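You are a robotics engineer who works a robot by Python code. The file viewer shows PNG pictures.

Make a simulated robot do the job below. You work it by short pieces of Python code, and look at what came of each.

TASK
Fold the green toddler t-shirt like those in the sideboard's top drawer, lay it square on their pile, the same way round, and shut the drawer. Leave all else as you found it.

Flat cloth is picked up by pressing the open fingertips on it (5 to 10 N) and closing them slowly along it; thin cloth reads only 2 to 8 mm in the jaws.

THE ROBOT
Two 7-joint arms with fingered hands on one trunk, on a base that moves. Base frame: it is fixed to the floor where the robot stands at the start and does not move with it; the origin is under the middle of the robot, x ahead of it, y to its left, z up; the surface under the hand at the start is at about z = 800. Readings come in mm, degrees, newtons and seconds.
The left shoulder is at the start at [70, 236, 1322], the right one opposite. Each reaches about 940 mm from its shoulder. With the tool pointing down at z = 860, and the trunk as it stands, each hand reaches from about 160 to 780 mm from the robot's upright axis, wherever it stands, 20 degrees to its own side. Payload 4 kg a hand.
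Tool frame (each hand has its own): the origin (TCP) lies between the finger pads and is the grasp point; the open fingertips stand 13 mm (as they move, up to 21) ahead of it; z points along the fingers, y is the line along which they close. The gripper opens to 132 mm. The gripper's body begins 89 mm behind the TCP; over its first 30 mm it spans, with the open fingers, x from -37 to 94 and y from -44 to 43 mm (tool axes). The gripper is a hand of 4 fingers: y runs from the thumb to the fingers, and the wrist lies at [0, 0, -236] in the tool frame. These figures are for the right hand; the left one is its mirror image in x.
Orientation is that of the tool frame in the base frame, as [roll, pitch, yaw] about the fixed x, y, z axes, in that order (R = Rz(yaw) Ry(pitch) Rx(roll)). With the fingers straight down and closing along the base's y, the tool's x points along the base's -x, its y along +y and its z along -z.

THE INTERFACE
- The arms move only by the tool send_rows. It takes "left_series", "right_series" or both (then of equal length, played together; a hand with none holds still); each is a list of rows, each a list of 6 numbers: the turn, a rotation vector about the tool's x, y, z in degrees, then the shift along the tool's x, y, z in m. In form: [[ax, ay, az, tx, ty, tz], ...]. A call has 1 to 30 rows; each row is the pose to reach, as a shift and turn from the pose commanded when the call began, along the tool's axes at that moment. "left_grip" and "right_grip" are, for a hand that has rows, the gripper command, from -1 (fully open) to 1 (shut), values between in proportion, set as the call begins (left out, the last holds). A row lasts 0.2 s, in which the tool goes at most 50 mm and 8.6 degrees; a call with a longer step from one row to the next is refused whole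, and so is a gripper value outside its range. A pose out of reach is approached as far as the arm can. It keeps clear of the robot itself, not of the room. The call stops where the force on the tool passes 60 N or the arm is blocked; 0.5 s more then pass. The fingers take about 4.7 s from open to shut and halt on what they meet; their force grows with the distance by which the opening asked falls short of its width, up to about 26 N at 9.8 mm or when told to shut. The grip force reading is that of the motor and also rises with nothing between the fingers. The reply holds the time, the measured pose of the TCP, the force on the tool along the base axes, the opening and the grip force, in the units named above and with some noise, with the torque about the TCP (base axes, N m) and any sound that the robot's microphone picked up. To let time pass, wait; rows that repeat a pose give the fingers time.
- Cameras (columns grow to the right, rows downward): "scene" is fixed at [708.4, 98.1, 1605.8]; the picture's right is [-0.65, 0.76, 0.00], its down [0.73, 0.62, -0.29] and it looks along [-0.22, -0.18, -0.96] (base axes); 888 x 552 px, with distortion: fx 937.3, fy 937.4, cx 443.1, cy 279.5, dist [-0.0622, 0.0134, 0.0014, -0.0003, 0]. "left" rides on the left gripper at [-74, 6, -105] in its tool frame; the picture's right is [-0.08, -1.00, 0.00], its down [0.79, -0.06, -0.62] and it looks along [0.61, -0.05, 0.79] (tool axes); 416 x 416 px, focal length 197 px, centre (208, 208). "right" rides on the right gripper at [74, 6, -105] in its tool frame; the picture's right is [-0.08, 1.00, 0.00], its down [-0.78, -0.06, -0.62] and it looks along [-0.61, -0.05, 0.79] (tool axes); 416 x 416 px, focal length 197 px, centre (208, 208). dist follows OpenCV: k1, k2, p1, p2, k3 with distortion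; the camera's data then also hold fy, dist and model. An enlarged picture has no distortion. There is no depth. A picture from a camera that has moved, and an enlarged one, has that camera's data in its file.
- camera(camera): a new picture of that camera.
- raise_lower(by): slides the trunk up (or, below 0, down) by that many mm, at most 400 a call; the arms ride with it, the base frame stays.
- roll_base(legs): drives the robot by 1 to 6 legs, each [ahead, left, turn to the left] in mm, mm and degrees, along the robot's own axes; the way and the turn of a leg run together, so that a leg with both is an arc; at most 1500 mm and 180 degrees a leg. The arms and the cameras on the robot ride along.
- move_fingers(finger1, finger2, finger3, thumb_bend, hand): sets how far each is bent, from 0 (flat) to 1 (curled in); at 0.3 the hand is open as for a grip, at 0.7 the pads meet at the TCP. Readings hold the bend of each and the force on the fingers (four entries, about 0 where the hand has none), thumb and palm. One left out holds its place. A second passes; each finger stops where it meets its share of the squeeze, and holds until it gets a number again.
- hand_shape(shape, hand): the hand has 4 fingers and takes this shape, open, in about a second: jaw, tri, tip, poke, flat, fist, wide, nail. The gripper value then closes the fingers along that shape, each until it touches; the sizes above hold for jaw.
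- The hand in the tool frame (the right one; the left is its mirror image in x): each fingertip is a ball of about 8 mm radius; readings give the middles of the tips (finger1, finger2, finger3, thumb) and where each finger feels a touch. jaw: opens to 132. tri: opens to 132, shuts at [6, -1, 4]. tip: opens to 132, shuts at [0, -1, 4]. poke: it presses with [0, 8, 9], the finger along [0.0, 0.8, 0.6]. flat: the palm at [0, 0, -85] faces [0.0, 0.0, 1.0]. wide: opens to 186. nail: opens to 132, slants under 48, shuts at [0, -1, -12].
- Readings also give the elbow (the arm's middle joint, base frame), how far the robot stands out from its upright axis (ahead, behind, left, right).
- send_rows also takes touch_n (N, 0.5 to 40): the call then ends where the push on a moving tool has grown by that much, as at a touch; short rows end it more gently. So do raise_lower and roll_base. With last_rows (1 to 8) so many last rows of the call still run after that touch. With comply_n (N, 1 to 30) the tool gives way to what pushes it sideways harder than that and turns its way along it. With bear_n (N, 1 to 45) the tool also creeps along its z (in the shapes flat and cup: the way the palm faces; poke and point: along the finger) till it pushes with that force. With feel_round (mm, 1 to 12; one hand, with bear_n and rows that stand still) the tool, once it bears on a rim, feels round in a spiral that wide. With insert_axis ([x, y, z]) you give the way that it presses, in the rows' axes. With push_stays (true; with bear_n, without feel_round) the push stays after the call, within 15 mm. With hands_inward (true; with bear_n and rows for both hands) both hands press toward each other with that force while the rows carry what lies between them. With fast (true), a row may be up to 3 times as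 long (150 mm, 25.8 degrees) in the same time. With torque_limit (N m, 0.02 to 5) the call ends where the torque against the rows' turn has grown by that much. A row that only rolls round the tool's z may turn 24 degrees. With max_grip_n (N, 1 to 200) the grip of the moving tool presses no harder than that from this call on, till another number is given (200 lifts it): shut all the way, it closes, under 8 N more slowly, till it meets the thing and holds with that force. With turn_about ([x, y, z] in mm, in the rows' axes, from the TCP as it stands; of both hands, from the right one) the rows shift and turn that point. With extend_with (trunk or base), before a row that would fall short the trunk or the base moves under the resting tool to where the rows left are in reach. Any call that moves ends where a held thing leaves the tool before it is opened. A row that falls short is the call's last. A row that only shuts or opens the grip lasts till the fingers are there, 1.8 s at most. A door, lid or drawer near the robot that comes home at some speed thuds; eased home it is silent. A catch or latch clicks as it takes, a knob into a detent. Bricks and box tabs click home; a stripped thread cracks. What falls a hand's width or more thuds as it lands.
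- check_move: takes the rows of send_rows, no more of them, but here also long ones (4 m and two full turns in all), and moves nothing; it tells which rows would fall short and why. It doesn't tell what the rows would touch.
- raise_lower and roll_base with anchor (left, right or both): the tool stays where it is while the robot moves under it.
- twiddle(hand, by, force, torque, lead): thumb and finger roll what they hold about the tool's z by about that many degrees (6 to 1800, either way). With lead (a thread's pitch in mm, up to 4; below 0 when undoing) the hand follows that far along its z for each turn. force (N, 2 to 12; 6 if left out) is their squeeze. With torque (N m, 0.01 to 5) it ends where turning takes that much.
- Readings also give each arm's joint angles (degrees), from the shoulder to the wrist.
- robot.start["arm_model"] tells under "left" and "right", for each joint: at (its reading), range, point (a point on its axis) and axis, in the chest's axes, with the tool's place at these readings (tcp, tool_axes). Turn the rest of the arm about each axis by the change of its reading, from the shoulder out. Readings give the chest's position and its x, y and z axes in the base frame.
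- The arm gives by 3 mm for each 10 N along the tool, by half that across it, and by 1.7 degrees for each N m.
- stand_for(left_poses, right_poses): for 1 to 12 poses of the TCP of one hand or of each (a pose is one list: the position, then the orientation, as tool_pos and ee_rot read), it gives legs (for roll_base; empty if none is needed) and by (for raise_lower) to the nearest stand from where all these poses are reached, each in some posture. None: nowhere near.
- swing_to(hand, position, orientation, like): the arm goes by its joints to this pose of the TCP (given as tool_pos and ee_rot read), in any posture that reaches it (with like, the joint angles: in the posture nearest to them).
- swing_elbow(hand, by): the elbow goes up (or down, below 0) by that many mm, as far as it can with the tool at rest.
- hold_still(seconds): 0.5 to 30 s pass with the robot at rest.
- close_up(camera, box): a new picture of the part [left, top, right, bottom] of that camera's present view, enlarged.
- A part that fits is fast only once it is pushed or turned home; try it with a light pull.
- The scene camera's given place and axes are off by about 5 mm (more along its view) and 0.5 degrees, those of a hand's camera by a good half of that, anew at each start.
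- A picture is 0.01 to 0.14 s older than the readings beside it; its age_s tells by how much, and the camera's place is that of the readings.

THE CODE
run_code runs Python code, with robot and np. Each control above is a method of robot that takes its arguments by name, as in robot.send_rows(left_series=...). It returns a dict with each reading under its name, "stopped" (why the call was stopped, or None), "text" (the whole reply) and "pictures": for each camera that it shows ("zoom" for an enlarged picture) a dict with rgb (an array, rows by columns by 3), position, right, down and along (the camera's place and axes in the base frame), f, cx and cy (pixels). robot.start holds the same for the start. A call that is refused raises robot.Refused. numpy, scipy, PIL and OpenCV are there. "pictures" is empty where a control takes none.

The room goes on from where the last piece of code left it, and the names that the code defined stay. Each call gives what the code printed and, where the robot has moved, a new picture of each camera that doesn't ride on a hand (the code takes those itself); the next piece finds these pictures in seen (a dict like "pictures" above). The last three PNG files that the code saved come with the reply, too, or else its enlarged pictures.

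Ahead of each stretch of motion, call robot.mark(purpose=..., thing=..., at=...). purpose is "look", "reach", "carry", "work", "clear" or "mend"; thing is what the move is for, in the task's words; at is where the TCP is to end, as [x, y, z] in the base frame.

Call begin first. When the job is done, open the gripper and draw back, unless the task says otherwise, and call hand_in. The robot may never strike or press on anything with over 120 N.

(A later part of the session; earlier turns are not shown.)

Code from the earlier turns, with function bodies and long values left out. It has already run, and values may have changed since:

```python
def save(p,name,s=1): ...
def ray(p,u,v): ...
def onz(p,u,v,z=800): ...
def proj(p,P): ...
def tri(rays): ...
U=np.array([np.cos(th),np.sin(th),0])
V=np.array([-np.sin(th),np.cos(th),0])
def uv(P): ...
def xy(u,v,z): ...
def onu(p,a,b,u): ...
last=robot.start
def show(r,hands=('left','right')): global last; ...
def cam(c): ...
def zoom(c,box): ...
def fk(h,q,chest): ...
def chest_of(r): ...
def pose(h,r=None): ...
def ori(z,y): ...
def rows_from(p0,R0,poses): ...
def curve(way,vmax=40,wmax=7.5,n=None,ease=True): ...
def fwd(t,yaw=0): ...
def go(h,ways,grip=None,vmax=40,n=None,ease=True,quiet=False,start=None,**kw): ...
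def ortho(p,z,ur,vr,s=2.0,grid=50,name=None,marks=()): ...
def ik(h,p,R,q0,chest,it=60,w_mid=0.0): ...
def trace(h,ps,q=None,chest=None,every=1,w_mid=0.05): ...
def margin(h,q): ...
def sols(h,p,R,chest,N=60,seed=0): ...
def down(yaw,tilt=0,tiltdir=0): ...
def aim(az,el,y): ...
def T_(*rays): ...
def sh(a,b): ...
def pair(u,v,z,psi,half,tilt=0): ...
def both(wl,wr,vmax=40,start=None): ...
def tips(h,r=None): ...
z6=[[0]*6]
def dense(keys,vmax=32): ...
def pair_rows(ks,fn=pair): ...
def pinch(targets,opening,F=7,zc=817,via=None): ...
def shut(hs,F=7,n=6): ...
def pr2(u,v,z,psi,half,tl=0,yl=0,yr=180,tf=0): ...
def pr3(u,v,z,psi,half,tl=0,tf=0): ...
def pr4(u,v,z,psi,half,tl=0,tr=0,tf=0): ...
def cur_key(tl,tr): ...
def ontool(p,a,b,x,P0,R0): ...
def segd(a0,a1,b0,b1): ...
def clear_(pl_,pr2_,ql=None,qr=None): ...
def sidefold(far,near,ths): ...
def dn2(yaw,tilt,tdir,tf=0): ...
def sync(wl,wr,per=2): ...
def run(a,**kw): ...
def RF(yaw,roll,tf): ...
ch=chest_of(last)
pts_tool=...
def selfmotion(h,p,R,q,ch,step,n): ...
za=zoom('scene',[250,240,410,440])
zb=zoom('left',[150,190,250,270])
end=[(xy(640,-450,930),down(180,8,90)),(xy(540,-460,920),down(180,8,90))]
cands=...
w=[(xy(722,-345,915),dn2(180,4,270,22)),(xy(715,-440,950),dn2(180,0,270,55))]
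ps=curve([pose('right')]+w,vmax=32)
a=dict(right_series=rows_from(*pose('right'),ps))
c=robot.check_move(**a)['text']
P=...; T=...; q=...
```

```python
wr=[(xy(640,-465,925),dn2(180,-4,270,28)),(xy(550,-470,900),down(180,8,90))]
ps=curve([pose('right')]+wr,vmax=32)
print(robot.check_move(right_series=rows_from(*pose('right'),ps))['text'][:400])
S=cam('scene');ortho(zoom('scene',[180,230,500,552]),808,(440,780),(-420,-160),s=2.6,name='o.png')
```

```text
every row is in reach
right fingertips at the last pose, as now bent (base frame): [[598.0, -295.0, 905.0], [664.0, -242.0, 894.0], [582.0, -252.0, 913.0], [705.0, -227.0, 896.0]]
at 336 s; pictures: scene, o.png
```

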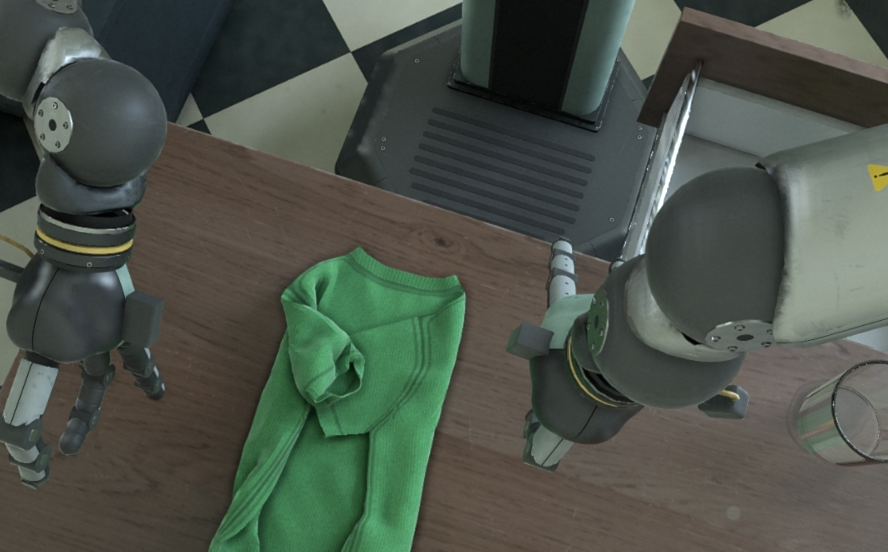

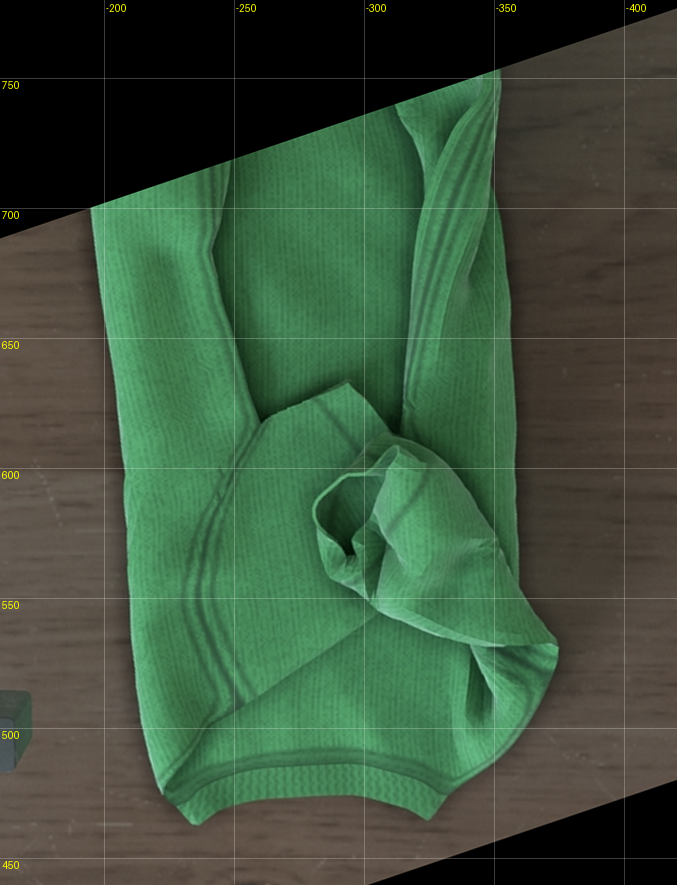

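```python
RL=down(180,3,270)
robot.mark(purpose='mend',thing='bunched sleeve of the second side fold',at=xy(541,-316,820).tolist())
wl=[(xy(545,-270,895),RL),(xy(540,-314,860),RL),(xy(540,-316,836),RL)]
wr=[(xy(640,-470,925),dn2(180,-4,270,28)),(xy(560,-480,905),down(180,10,90))]
a=both(wl,wr,vmax=32);c=robot.check_move(**a)['text'];print(c[:100])
if c.startswith('every'):
    r=run(a)
    print(tips('left'))
    pl=cam('left');pr_=cam('right');save(pl,'l.png',2);save(pr_,'r.png',2)
    save(zoom('right',[150,190,270,310]),'z.png',2)
```

```text
every row is in reach
left fingertips at the last pose, as now bent (base frame): [[514.0, -111.0, 8
t 341.7 stopped None base [152.8, -226.7, 21.2] chest z 1265.9
left uvz [ 540.7 -314.7  835.5] rot [-179.8   -2.7  -68.6] F(uvz) [ 0.1 -0.4  0.1] open 24.1 grip 0.1 q [  97.7   -0.3 -122.3   90.7  -54.8    6.9    1.3] elb [ 479.7  -61.3 1296. ]
right uvz [ 561.  -478.5  903.7] rot [-179.9   10.3  -68.6] F(uvz) [ 0.2 -1.4  0. ] open 27.2 grip 0.1 q [  97.5   48.6 -109.9  108.5  -66.     5.2  -30.7] elb [ 382.6 -745.1 1288.8]
[[ 438.4 -291.1  845.9]
 [ 520.1 -315.6  830.4]
 [ 438.8 -336.8  848.1]
 [ 562.3 -314.4  831.4]]
at 342 s; pictures: scene, l.png, r.png, z.png
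```

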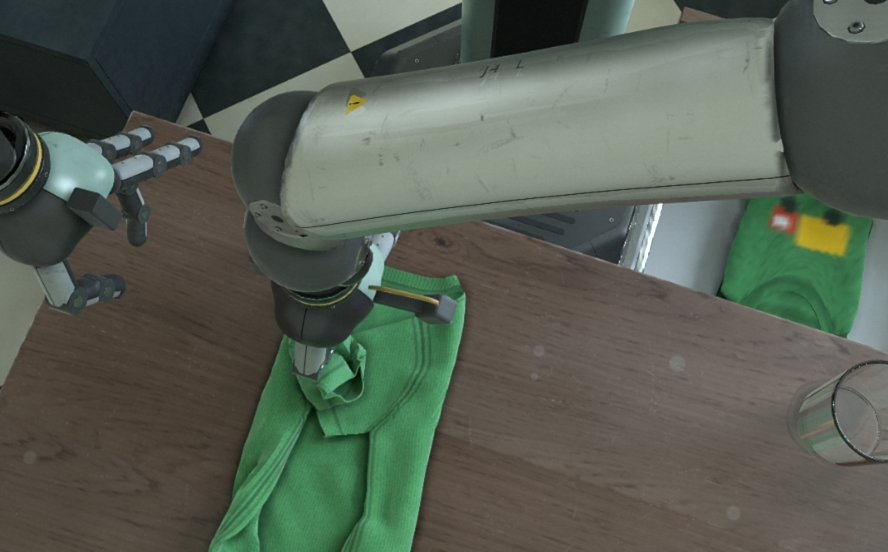

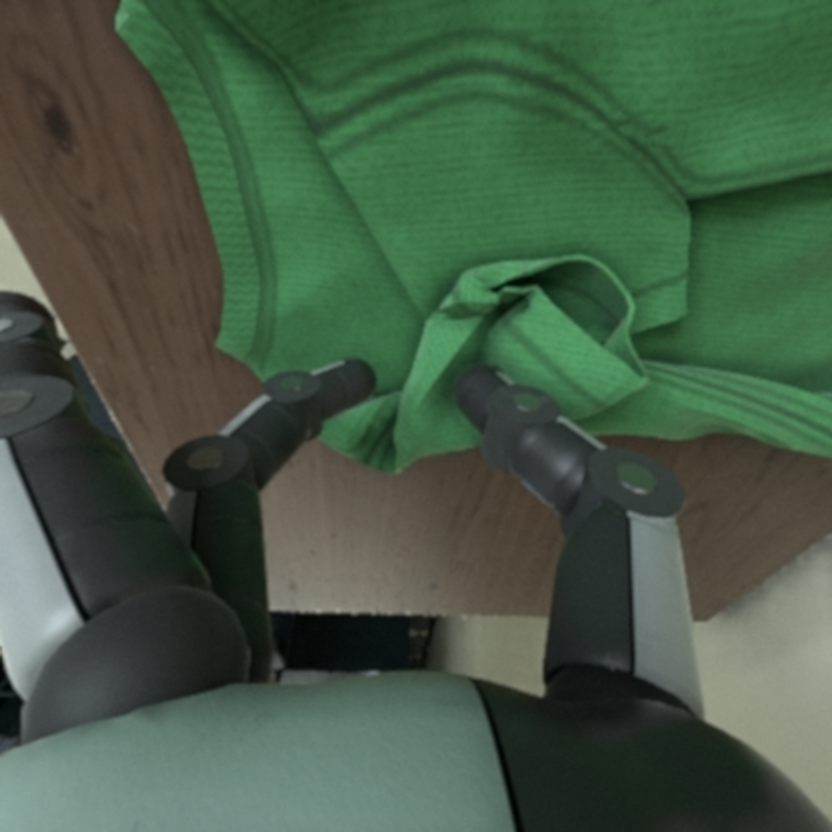

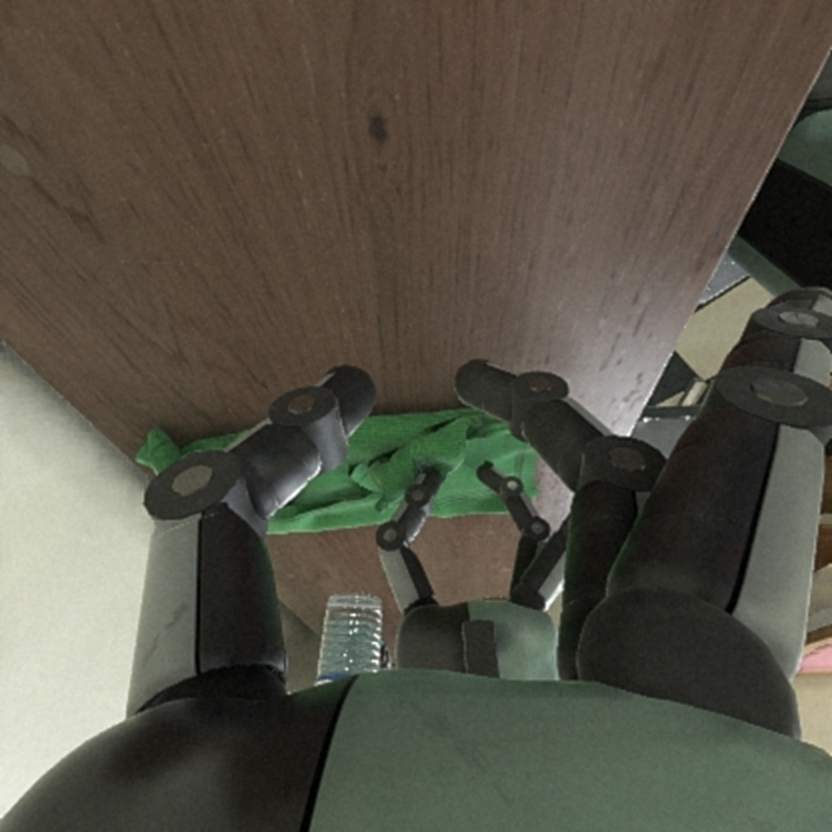

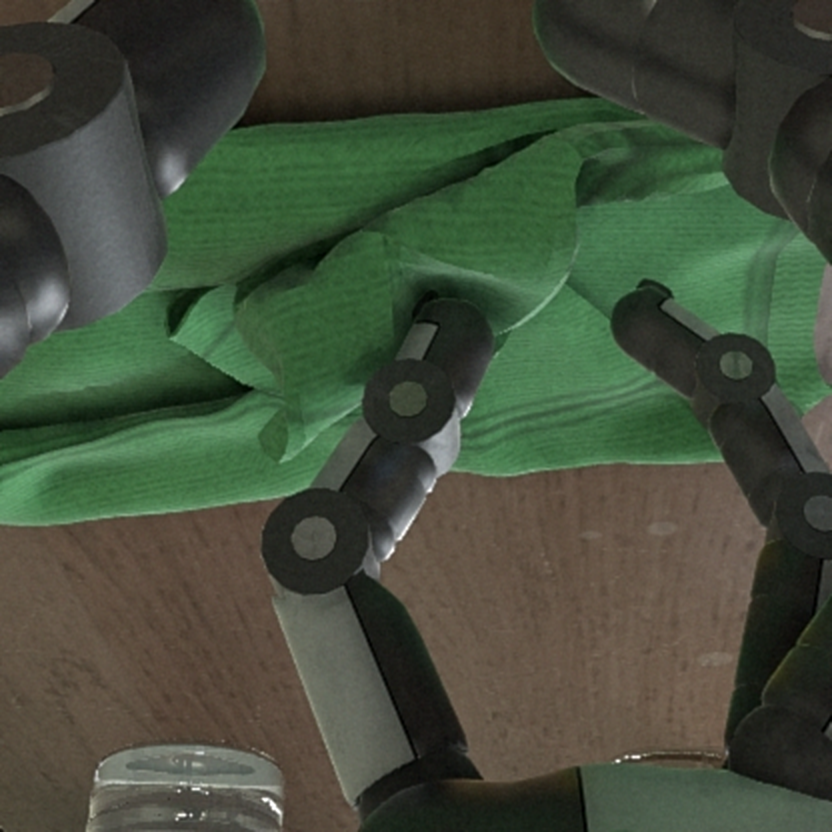

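```python
r=go('left',[(xy(540.5,-313,821),RL)],vmax=8)
pL,RLc=pose('left')
rl=rows_from(pL,RLc,[(pL+U*d,RLc) for d in (1.5,3.5,6,8,9,9,9,9)])
r=run(dict(left_series=rl),left_grip=1);print(tips('left'))
r=go('left',[(xy(548,-303,834),RL)],vmax=8)
save(cam('left'),'l.png',2);save(zoom('right',[150,190,270,310]),'z.png',2)
```

```text
t 342.8 stopped None base [152.8, -226.7, 21.3] chest z 1265.9
left uvz [ 539.8 -313.3  821.1] rot [179.7  -3.3 -68.6] F(uvz) [ 0.  -0.2  0.3] open 24.1 grip 0.1 q [  96.    -0.1 -123.1   89.7  -53.6    6.2    0.3] elb [ 480.5  -59.3 1285.8]
t 345.1 stopped None base [152.8, -226.7, 21.2] chest z 1265.9
left uvz [ 549.  -312.8  821.3] rot [179.8  -3.3 -68.6] F(uvz) [ 0.1 -0.2  0.3] open 0.0 grip 25.8 q [  96.    -0.3 -123.3   87.9  -53.5    7.2   -1. ] elb [ 480.1  -60.3 1285.2]
[[ 452.7 -289.1  827.6]
 [ 544.3 -312.8  815.4]
 [ 453.1 -334.5  828.7]
 [ 553.9 -313.2  818.3]]
t 346.7 stopped None base [152.8, -226.7, 21.2] chest z 1265.8
left uvz [ 547.9 -303.3  834. ] rot [-179.8   -3.1  -68.6] F(uvz) [ 0.1 -0.5  0.3] open 0.0 grip 23.7 q [  97.6    1.6 -122.7   90.8  -54.3    6.8   -0.4] elb [ 479.9  -49.5 1296. ]
at 347 s; pictures: scene, l.png, z.png
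```

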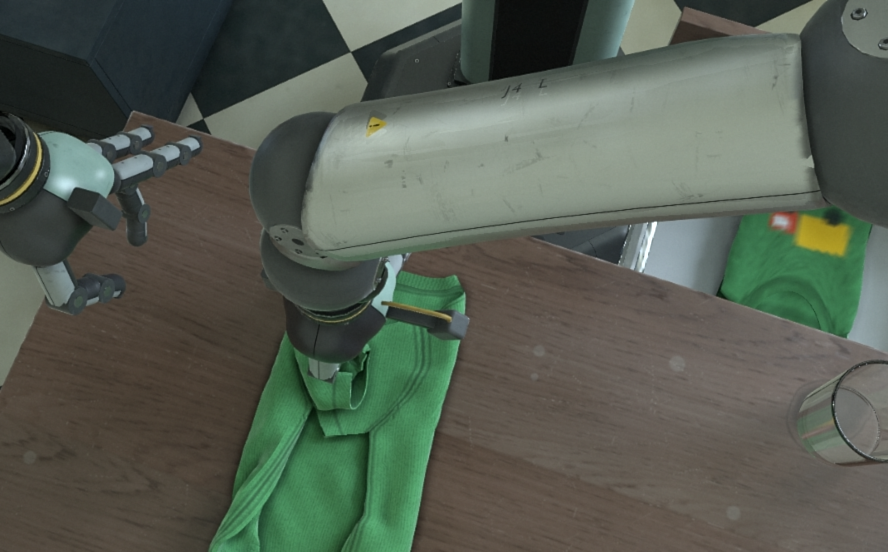

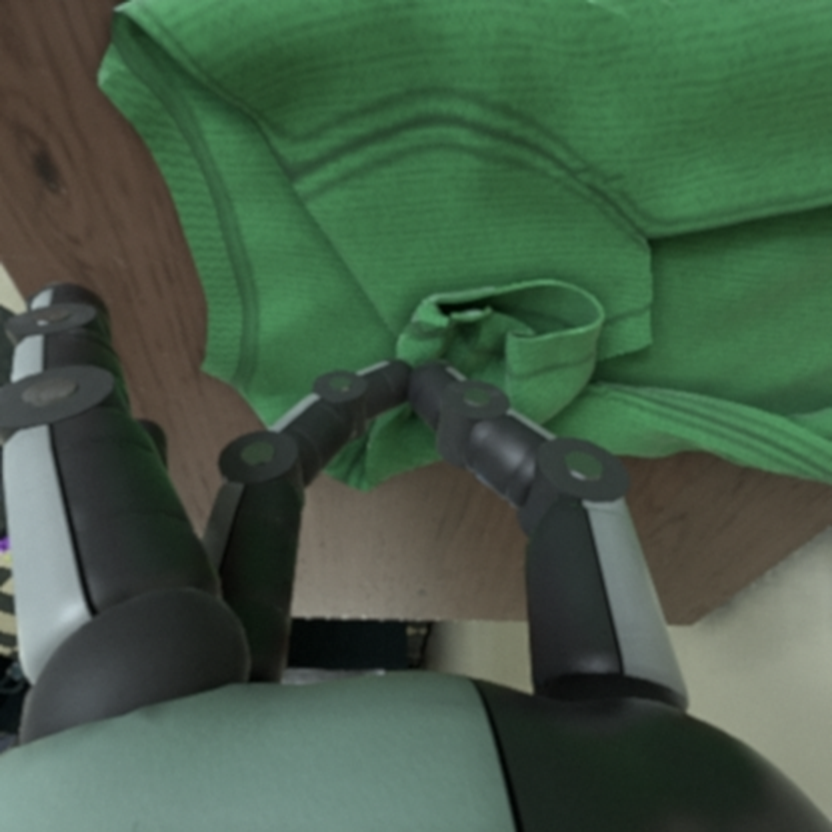

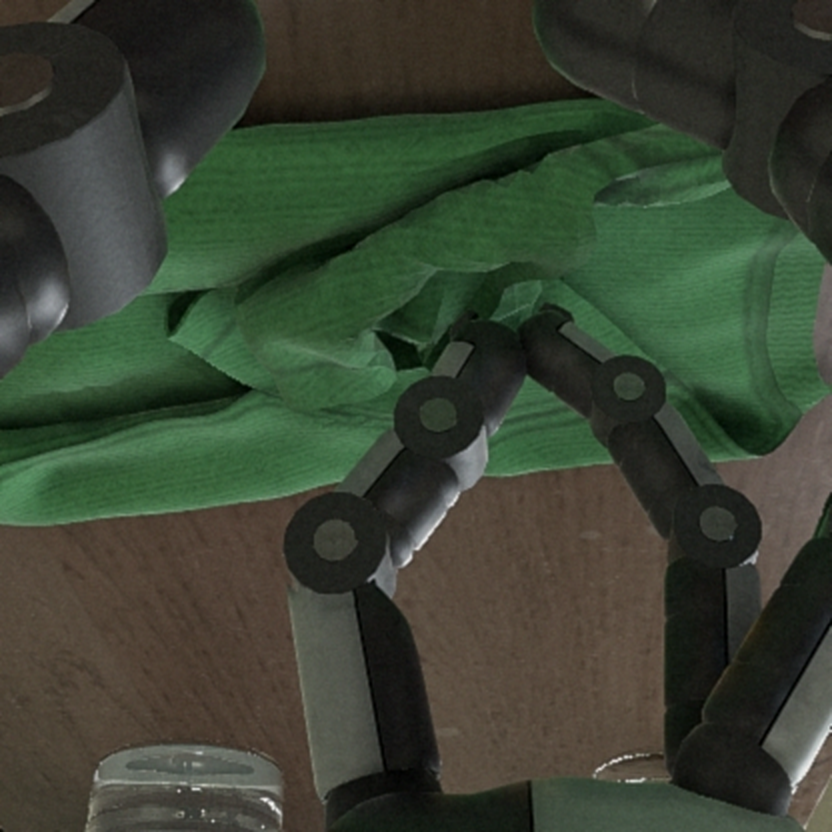

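```python
r=go('left',[(xy(542,-280,840),RL)],vmax=8)
save(cam('left'),'l.png',2);save(zoom('right',[150,190,270,310]),'z.png',2)
```

```text
t 348.9 stopped None base [152.8, -226.7, 21.2] chest z 1265.9
left uvz [ 542.2 -280.4  839.7] rot [180.   -2.6 -68.6] F(uvz) [ 0.1 -0.4  0.2] open 0.0 grip 3.1 q [  98.7    4.9 -122.8   94.9  -54.8    5.9   -0.3] elb [ 480.6  -29.3 1302. ]
at 349 s; pictures: scene, l.png, z.png
```

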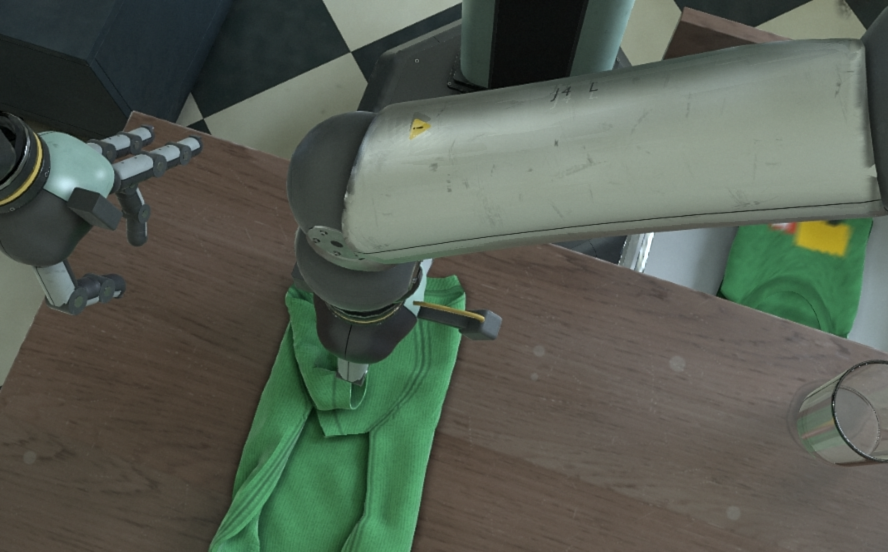

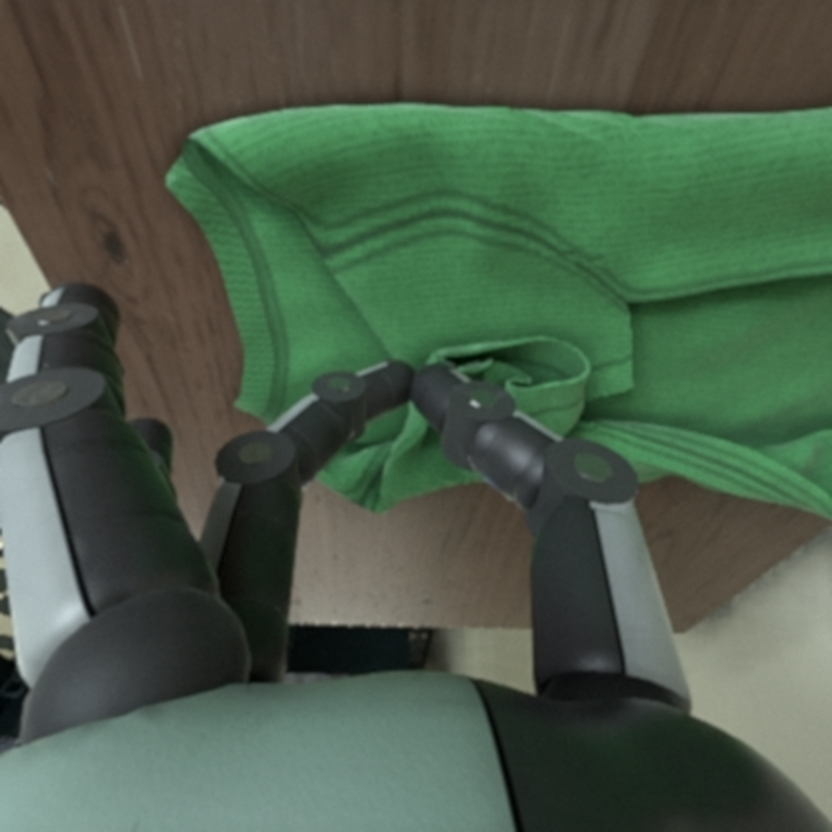

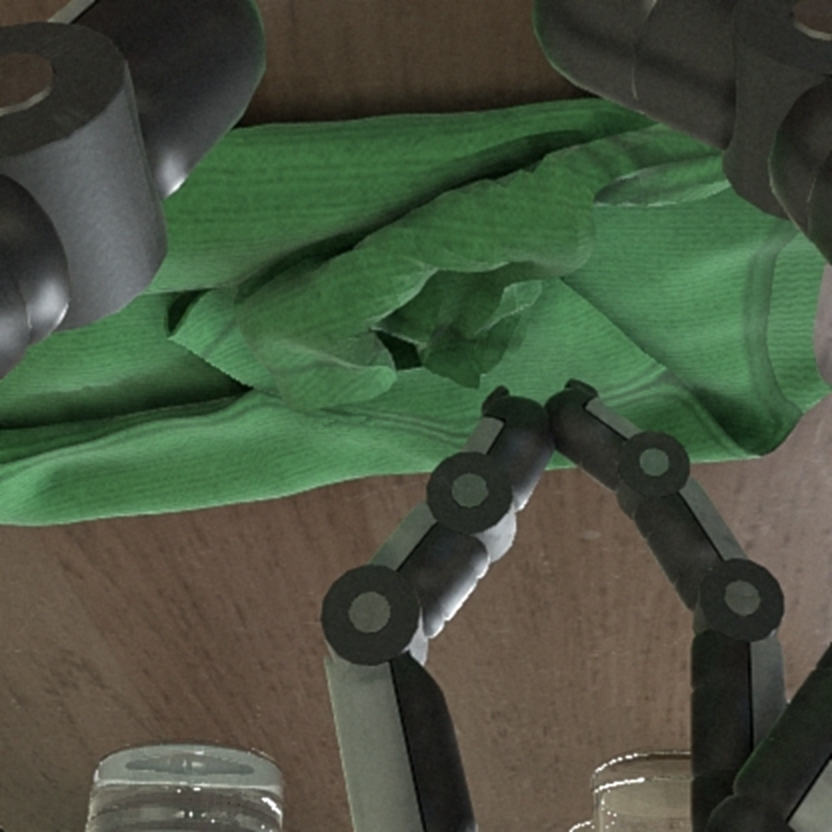

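```python
RL=down(172,22,262);RR=down(192,22,102)
wl=[(xy(555,-245,845),down(176,14,266)),(xy(572,-224,838),RL),(xy(573,-223,826),RL),(xy(573,-223,818.5),RL)]
wr=[(xy(570,-400,895),down(184,14,94)),(xy(578,-300,872),RR),(xy(579,-266,850),RR),(xy(579,-264,828),RR)]
pl_,pr2_=sync(wl,wr,3.5)
a=dict(left_series=rows_from(*pose('left'),pl_),right_series=rows_from(*pose('right'),pr2_))
c=robot.check_move(**a)['text'];print(c[:100])
if c.startswith('every'):
    robot.mark(purpose='mend',thing='bunched sleeve of the second side fold',at=xy(585,-490,815).tolist())
    r=run(a,left_grip=1-26/66)
    print(tips('left'),tips('right'))
    if not r['stopped']:
        r=run(both([(xy(573,-223,812.3),RL)],[(xy(579,-264,817.5),RR)],vmax=5))
    save(cam('left'),'l.png',2);save(cam('right'),'r.png',2)
```

```text
every row is in reach
left fingertips at the last pose, as now bent (base frame): [[521.0, 3.0, 813.
t 352.9 stopped None base [152.8, -226.7, 21.3] chest z 1262.7
left uvz [ 573.7 -223.4  818.6] rot [179.9 -22.3 -76.8] F(uvz) [ 0.2 -0.2  0.2] open 17.5 grip 0.3 q [  95.    25.3 -126.6   95.8  -35.4   11.5  -26.5] elb [ 458.5   93.  1272.1]
right uvz [ 579.6 -264.5  827.9] rot [-179.9   21.7  -56.7] F(uvz) [-0.4 -2.5  0. ] open 27.2 grip 0.0 q [  84.3   22.3 -107.3   88.8  -52.6    7.5  -35.1] elb [ 462.3 -607.7 1221. ]
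[[ 483.9 -187.2  814.4]
 [ 558.8 -223.2  814.1]
 [ 472.5 -227.3  836.6]
 [ 591.6 -227.9  815.9]] [[ 486.9 -309.1  828.9]
 [ 558.7 -267.   822.8]
 [ 477.  -268.2  846.3]
 [ 601.5 -259.4  825. ]]
t 354.4 stopped None base [152.8, -226.7, 21.2] chest z 1262.8
left uvz [ 573.  -223.1  814. ] rot [-179.9  -21.9  -76.6] F(uvz) [ 0.1 -1.   4.5] open 18.5 grip 0.6 q [  94.5   25.1 -126.7   95.7  -35.4   10.6  -26.4] elb [ 459.1   91.8 1270.1]
right uvz [ 578.6 -264.   817.4] rot [180.   22.2 -56.7] F(uvz) [-0.4 -2.4  0.3] open 24.4 grip 5.1 q [  83.1   22.1 -107.6   87.8  -51.5    7.4  -36.1] elb [ 461.6 -606.3 1214. ]
at 355 s; pictures: scene, l.png, r.png
```

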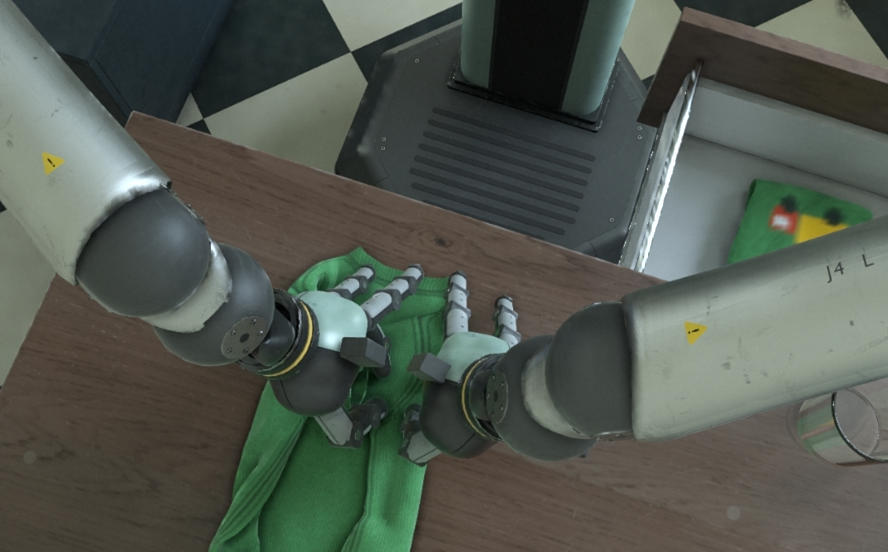

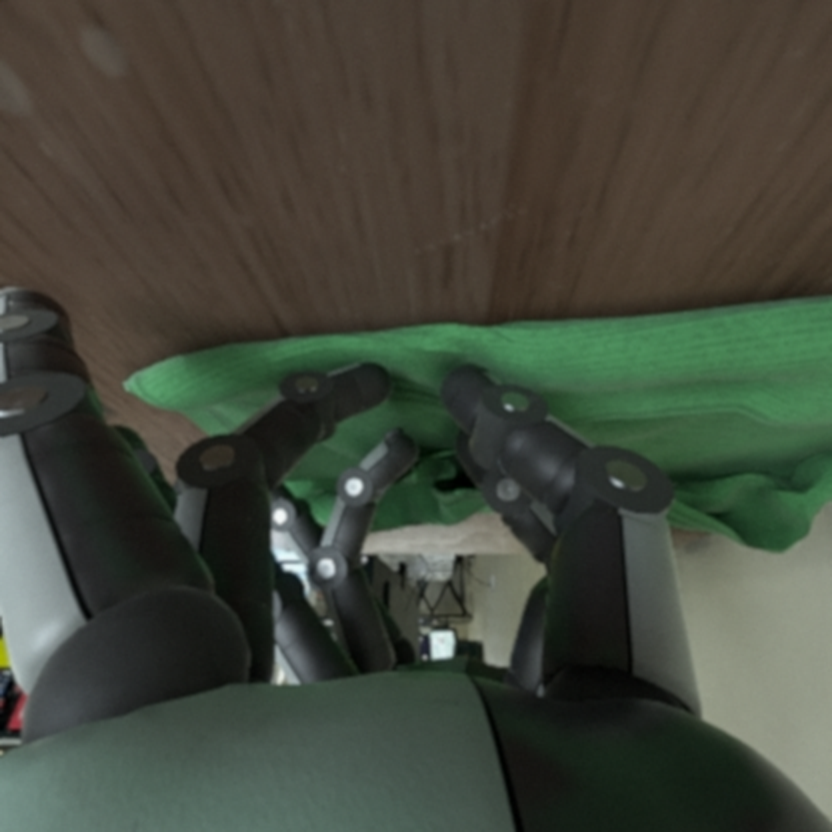

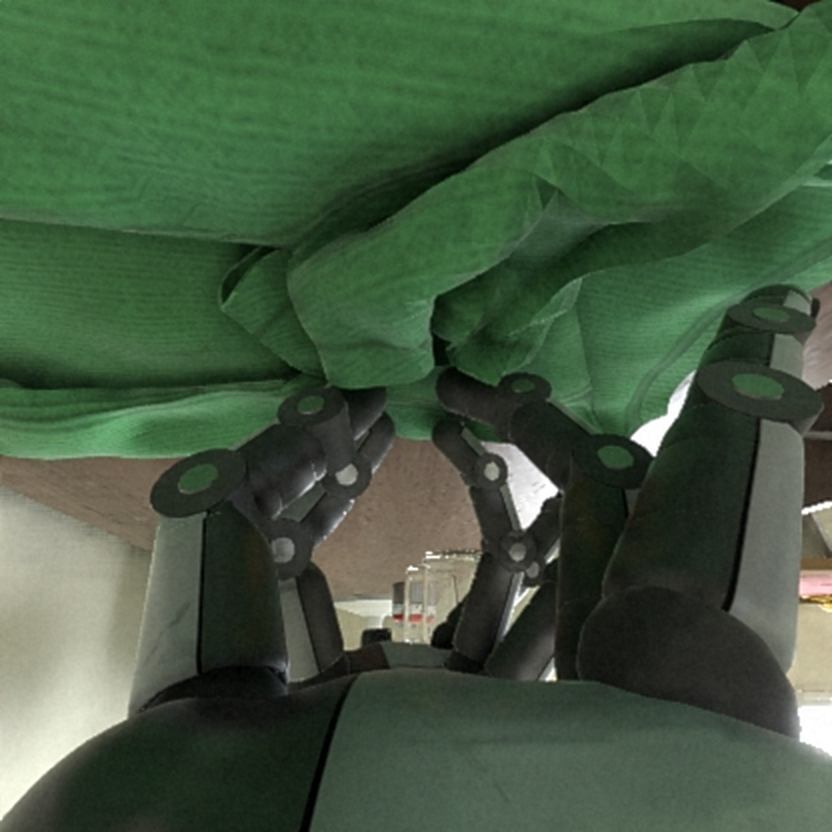

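```python
r=go('right',[(xy(579,-300,817.5),RR),(xy(578,-360,817),down(180,14,90)),(xy(578,-420,815.3),down(180,10,90)),(xy(578,-505,815),down(185,8,95))],vmax=14,grip=1-36/66);show(r,['left'])
save(cam('right'),'r.png',2)
S=cam('scene');ortho(S,806,(430,780),(-540,-100),s=2,name='o.png')
```

```text
t 359.5 stopped None base [152.8, -226.7, 21.2] chest z 1266.6
right uvz [ 578.7 -504.3  815.8] rot [179.8   8.1 -63.4] F(uvz) [-0.2 -1.   0.1] open 34.6 grip 0.1 q [  89.6   44.5 -115.2   96.5  -58.9    2.5  -44.1] elb [ 398.4 -726.5 1252.1]
t 359.5 stopped None base [152.8, -226.7, 21.2] chest z 1266.6
left uvz [ 573.1 -223.2  813.9] rot [-179.8  -21.8  -76.6] F(uvz) [ 0.3 -0.6  4.7] open 18.6 grip 0.6 q [  94.1   24.9 -126.9   95.2  -35.1   10.5  -26.6] elb [ 459.6   90.4 1271.1]
at 360 s; pictures: scene, r.png, o.png
```

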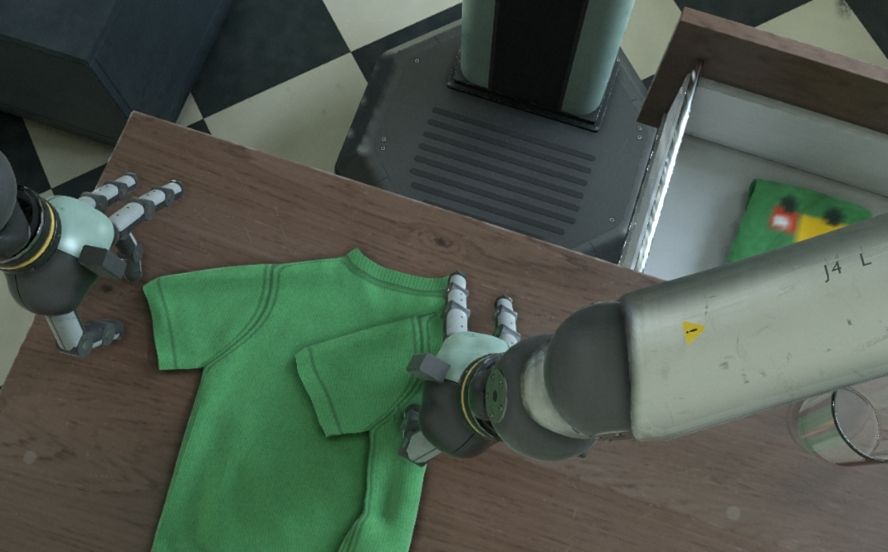

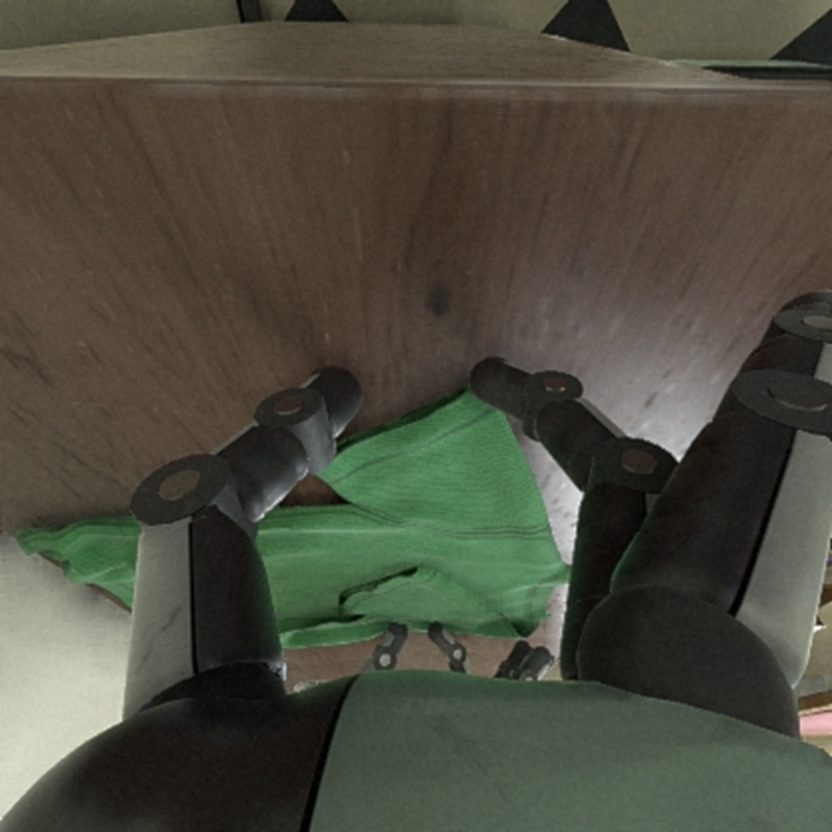

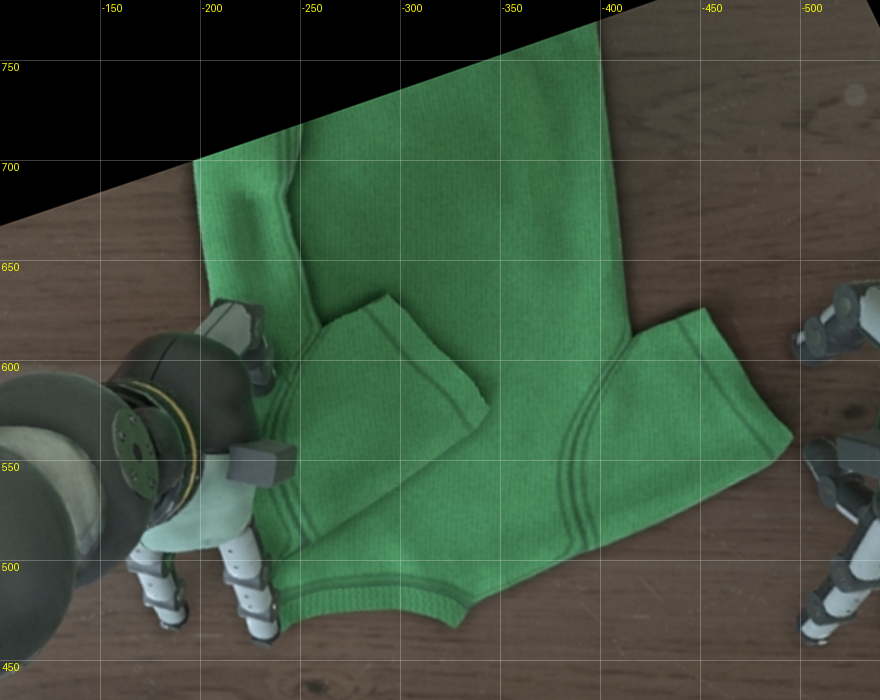

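```python
RnB=down(214,25,304)
def RX(yaw,tf,roll): return dn2(yaw,roll,270,tf)     # roll>0: wrist toward +v
RfB=RX(95,7,-3)
wl=[(xy(573,-222,823),down(172,22,262)),(xy(572,-222,845),down(174,22,264)),(xy(565,-330,878),down(195,24,285)),(xy(583,-450,852),RnB),(xy(587,-465,827),RnB)]
wr=[(xy(580,-507,826),down(184,8,94)),(xy(610,-500,865),down(170,8,80)),(xy(700,-440,880),RX(130,6,-5)),(xy(758,-395,858),RX(98,7,-3)),(xy(762,-392.5,836),RfB)]
farB=dict(u0=762,u1=753,v0=-381,v1=-303,z0=814,z1=830,h=24,R=lambda t:RX(95,7+2*t,-3+3*t))
nearB=dict(u0=587,u1=569,v0=-465,v1=-283,z0=815,z1=835,h=62,R=lambda t:down(214-49*t*t*(3-2*t),25+17*min(1,1.6*t),304-49*t*t))
pf,pn=sidefold(farB,nearB,[4,11,20,31,43,56,69,82,95,108,120,131,145,160,180])
L_=curve([pose('left')]+wl,n=10)+[(xy(587,-465,813),RnB)]*2+pn
R_=curve([pose('right')]+wr,n=10)+[(xy(762,-392.5,813),RfB),(xy(762,-381,813),RfB)]+pf
clear_(L_,R_)
print(robot.check_move(left_series=rows_from(*pose('left'),L_),right_series=rows_from(*pose('right'),R_))['text'][:900])
```

```text
[(286, 0, 0), (281, 0, 0), (249, 0, 0), (201, 0, 0), (166, 0, 0), (150, 0, 0), (152, 0, 0), (170, 0, 0), (160, 0, 0), (150, 0, 0), (143, 0, 0), (136, 0, 0), (136, 0, 0), (138, 0, 0), (142, 0, 0), (148, 0, 0), (156, 0, 0), (166, 0, 0), (175, 0, 0), (176, 0, 0), (174, 0, 0), (174, 0, 0), (174, 0, 0), (175, 0, 0), (176, 0, 0), (177, 0, 0), (174, 0, 0)]
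[ 67.  30. -87.  83. -55.  16. -55.] [  80.   -4. -100.   32.  -70.   -3.   33.]
every row is in reach
left fingertips at the last pose, as now bent (base frame): [[530.0, -43.0, 825.0], [618.0, -60.0, 830.0], [536.0, -78.0, 855.0], [650.0, -55.0, 831.0]]
right fingertips at the last pose, as now bent (base frame): [[745.0, 74.0, 836.0], [802.0, 16.0, 823.0], [785.0, 94.0, 845.0], [825.0, -33.0, 826.0]]
at 360 s; pictures: scene
```

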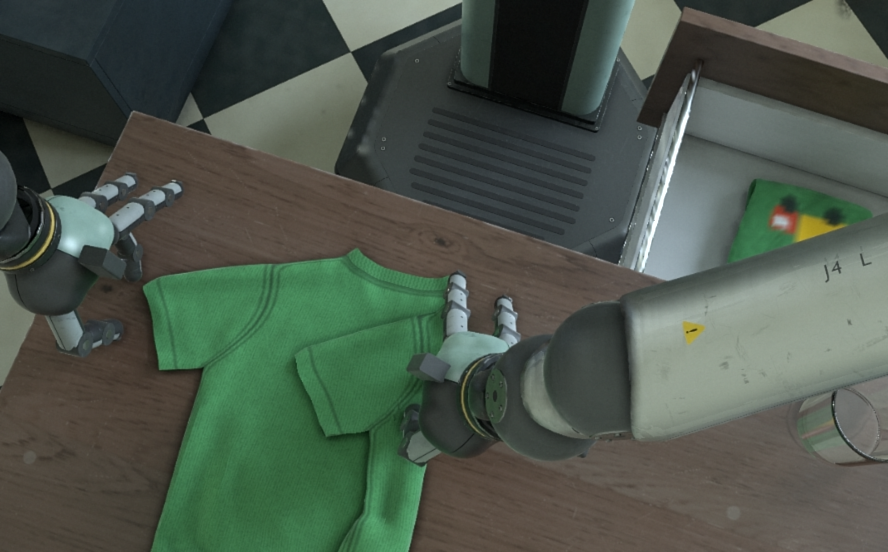

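```python
robot.mark(purpose='reach',thing='other cuff and side seam of the green t-shirt',at=xy(587,-465,814).tolist())
a=both(wl,wr,vmax=30);c=robot.check_move(**a)['text'];print(c[:100],len(a['left_series']))
if c.startswith('every'):
    r=run(a,left_grip=1-27/66,right_grip=1-25/66)
    print(tips('left'),tips('right'))
    pl=cam('left');pr_=cam('right');save(pr_,'r.png',2)
    ortho(pl,803,(500,680),(-540,-360),s=4,name='o.png',marks=[t[:2] for t in tips('left')])
    ortho(pr_,804,(680,830),(-450,-170),s=3,name='o2.png',marks=[t[:2] for t in tips('right')])
```

```text
every row is in reach
left fingertips at the last pose, as now bent (base frame): [[638.0, -286.0, 8 15
t 363.6 stopped None base [152.8, -226.7, 21.2] chest z 1268.0
left uvz [ 586.5 -464.   825.2] rot [179.8 -24.9 -34.5] F(uvz) [ 0.1 -0.3  0.1] open 27.4 grip 0.0 q [  85.    -5.8 -113.4   78.4  -44.3  -12.3   26.8] elb [ 473.5  -96.5 1226. ]
right uvz [ 762.9 -393.7  835.7] rot [ 177.8    7.4 -153.9] F(uvz) [ 0.2 -0.4 -0.5] open 25.9 grip 0.1 q [  82.7   10.3 -101.8   45.   -68.     1.9   31.3] elb [ 475.2 -535.4 1218. ]
[[ 487.  -499.4  826.6]
 [ 569.3 -477.8  820.4]
 [ 515.7 -532.6  842.8]
 [ 606.  -453.3  821.9]] [[ 730.  -295.2  846.7]
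 [ 761.7 -373.9  831.6]
 [ 775.3 -291.1  854.9]
 [ 765.7 -415.9  831.9]]
at 364 s; pictures: scene, r.png, o.png, o2.png
```

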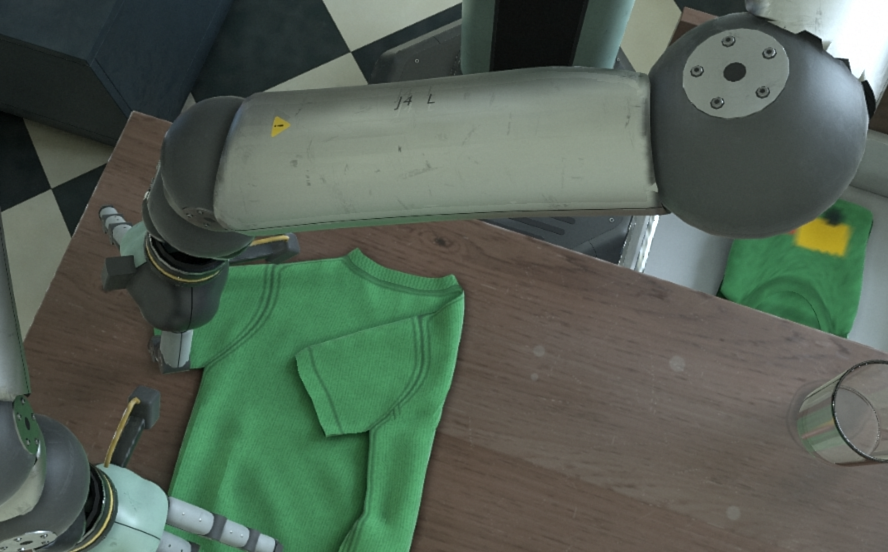

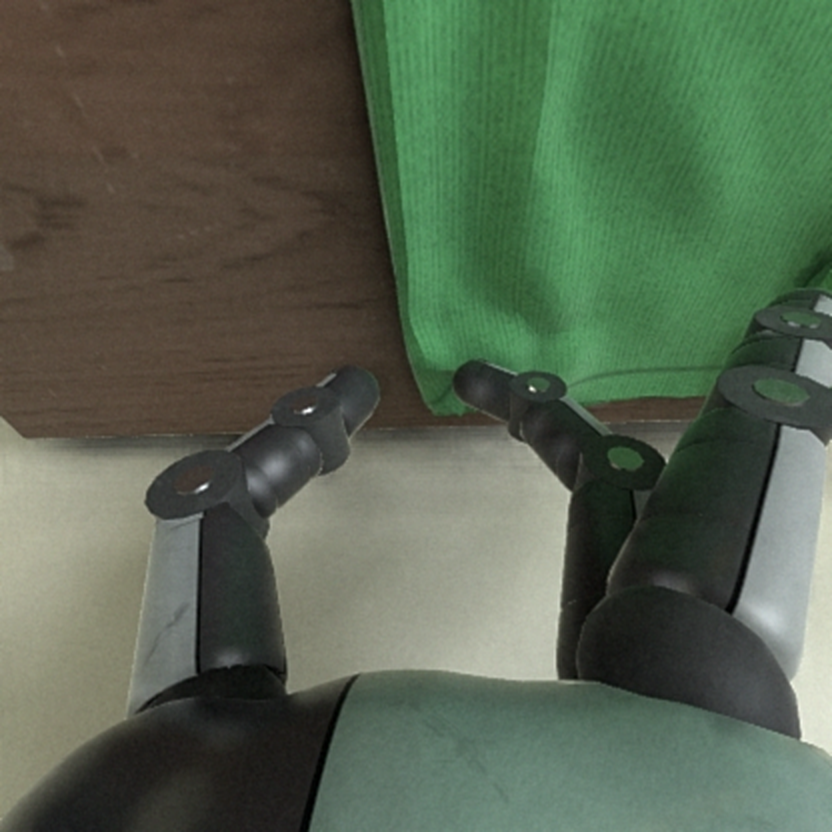

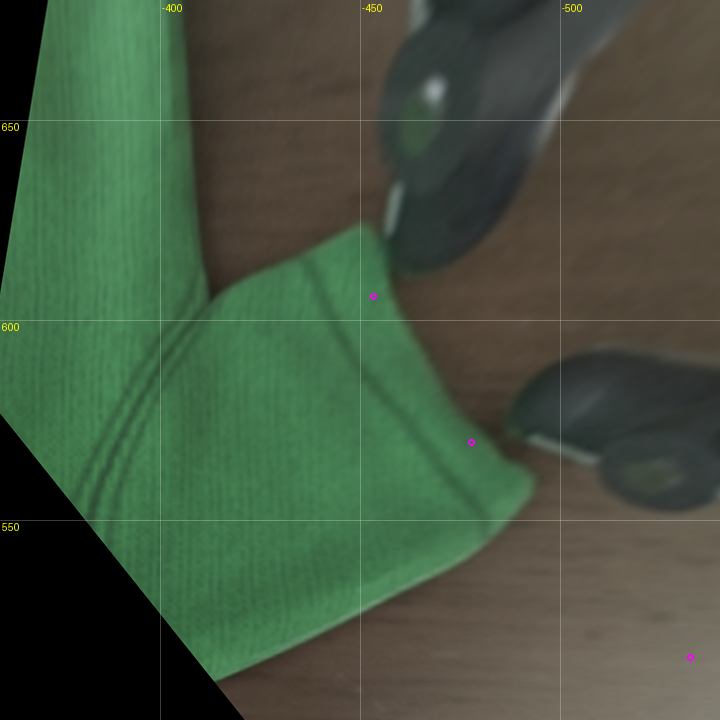

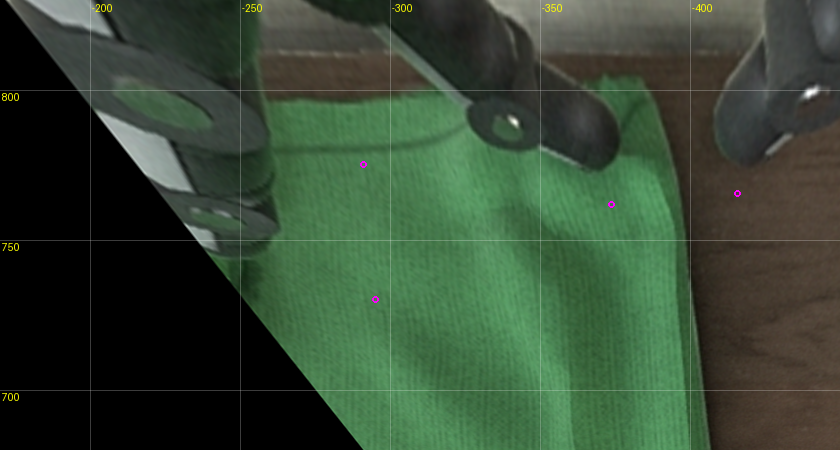

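```python
a={}
for h,(u,v,R) in {'left':(582.5,-458,RnB),'right':(763,-388,RfB)}.items():
    p0=pose(h);ps=curve([p0,(xy(u,v,824),R),(xy(u,v,816),R)],n=4);rr=rows_from(*p0,ps);a[h+'_series']=rr
r=run(a)
r=run(dict(left_series=z6*5,right_series=z6*5),bear_n=7);print(tips('left'),tips('right'))
if not r['stopped']:
    pR,RRc=pose('right')
    rl=rows_from(pR,RRc,[(pR+V*d,RRc) for d in (2,5,8,11,12,12,12,12)])
    r=run(dict(right_series=rl,left_series=z6*8),left_grip=1,right_grip=1,bear_n=7)
    print(tips('left'),tips('right'))
    save(zoom('left',[140,130,280,250]),'l.png',2);save(zoom('right',[140,130,280,250]),'r.png',2)
    S=cam('scene');ortho(S,806,(430,780),(-540,-100),s=2,name='o.png')
```

```text
t 364.9 stopped None base [152.8, -226.7, 21.2] chest z 1268.0
left uvz [ 581.7 -458.1  815.8] rot [179.7 -24.9 -34.5] F(uvz) [-0.  -0.3  0.4] open 27.4 grip 0.0 q [  84.1   -5.  -114.    79.3  -43.5  -13.4   26.4] elb [ 473.3  -91.8 1220. ]
right uvz [ 762.1 -387.6  816.2] rot [ 177.8    7.3 -153.4] F(uvz) [ 0.3 -0.4 -0.3] open 25.9 grip 0.0 q [  80.9    8.4 -102.7   41.8  -66.2    2.4   29.9] elb [ 474.4 -524.2 1206. ]
t 366.1 stopped None base [152.8, -226.7, 21.2] chest z 1268.3
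left uvz [ 583.8 -460.3  812. ] rot [-179.9  -25.1  -34.5] F(uvz) [-0.8  1.3  6.1] open 28.0 grip 0.1 q [  83.5   -5.7 -114.3   77.8  -43.1  -13.4   25.8] elb [ 471.6  -95.7 1217.2]
right uvz [ 762.9 -387.4  813.2] rot [ 178.1    7.4 -153.5] F(uvz) [-1.7 -1.6  8.2] open 25.4 grip 0.0 q [  80.5    7.1 -103.3   39.4  -65.9    2.9   29.2] elb [ 474.5 -515.7 1204.1]
[[ 484.4 -496.   812.8]
 [ 566.6 -474.2  807.1]
 [ 509.3 -530.1  830.7]
 [ 603.8 -448.1  809.5]] [[ 729.3 -288.9  823.7]
 [ 761.5 -367.5  809. ]
 [ 774.5 -284.6  831.9]
 [ 765.1 -408.5  809.5]]
t 368.2 stopped None base [152.7, -226.6, 21.3] chest z 1268.2
left uvz [ 585.6 -459.5  813.5] rot [-179.7  -25.2  -34.5] F(uvz) [ 0.8  2.9 10. ] open 0.0 grip 25.1 q [  83.6   -5.7 -114.2   77.8  -43.2  -13.5   25.8] elb [ 471.7  -95.7 1218. ]
right uvz [ 763.5 -376.6  814.2] rot [ 177.9    7.4 -153.5] F(uvz) [ 0.2 -3.2  7.8] open 0.0 grip 23.1 q [  80.4    5.6 -103.2   38.   -66.1    3.1   29.4] elb [ 474.7 -507.2 1203.1]
[[ 486.3 -495.3  813.9]
 [ 581.9 -464.8  806.6]
 [ 511.8 -529.4  831.7]
 [ 597.3 -453.7  809.3]] [[ 730.2 -279.5  824.7]
 [ 763.9 -371.7  808.3]
 [ 775.2 -273.8  833.2]
 [ 764.6 -387.7  810.3]]
at 368 s; pictures: scene, l.png, r.png, o.png
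```

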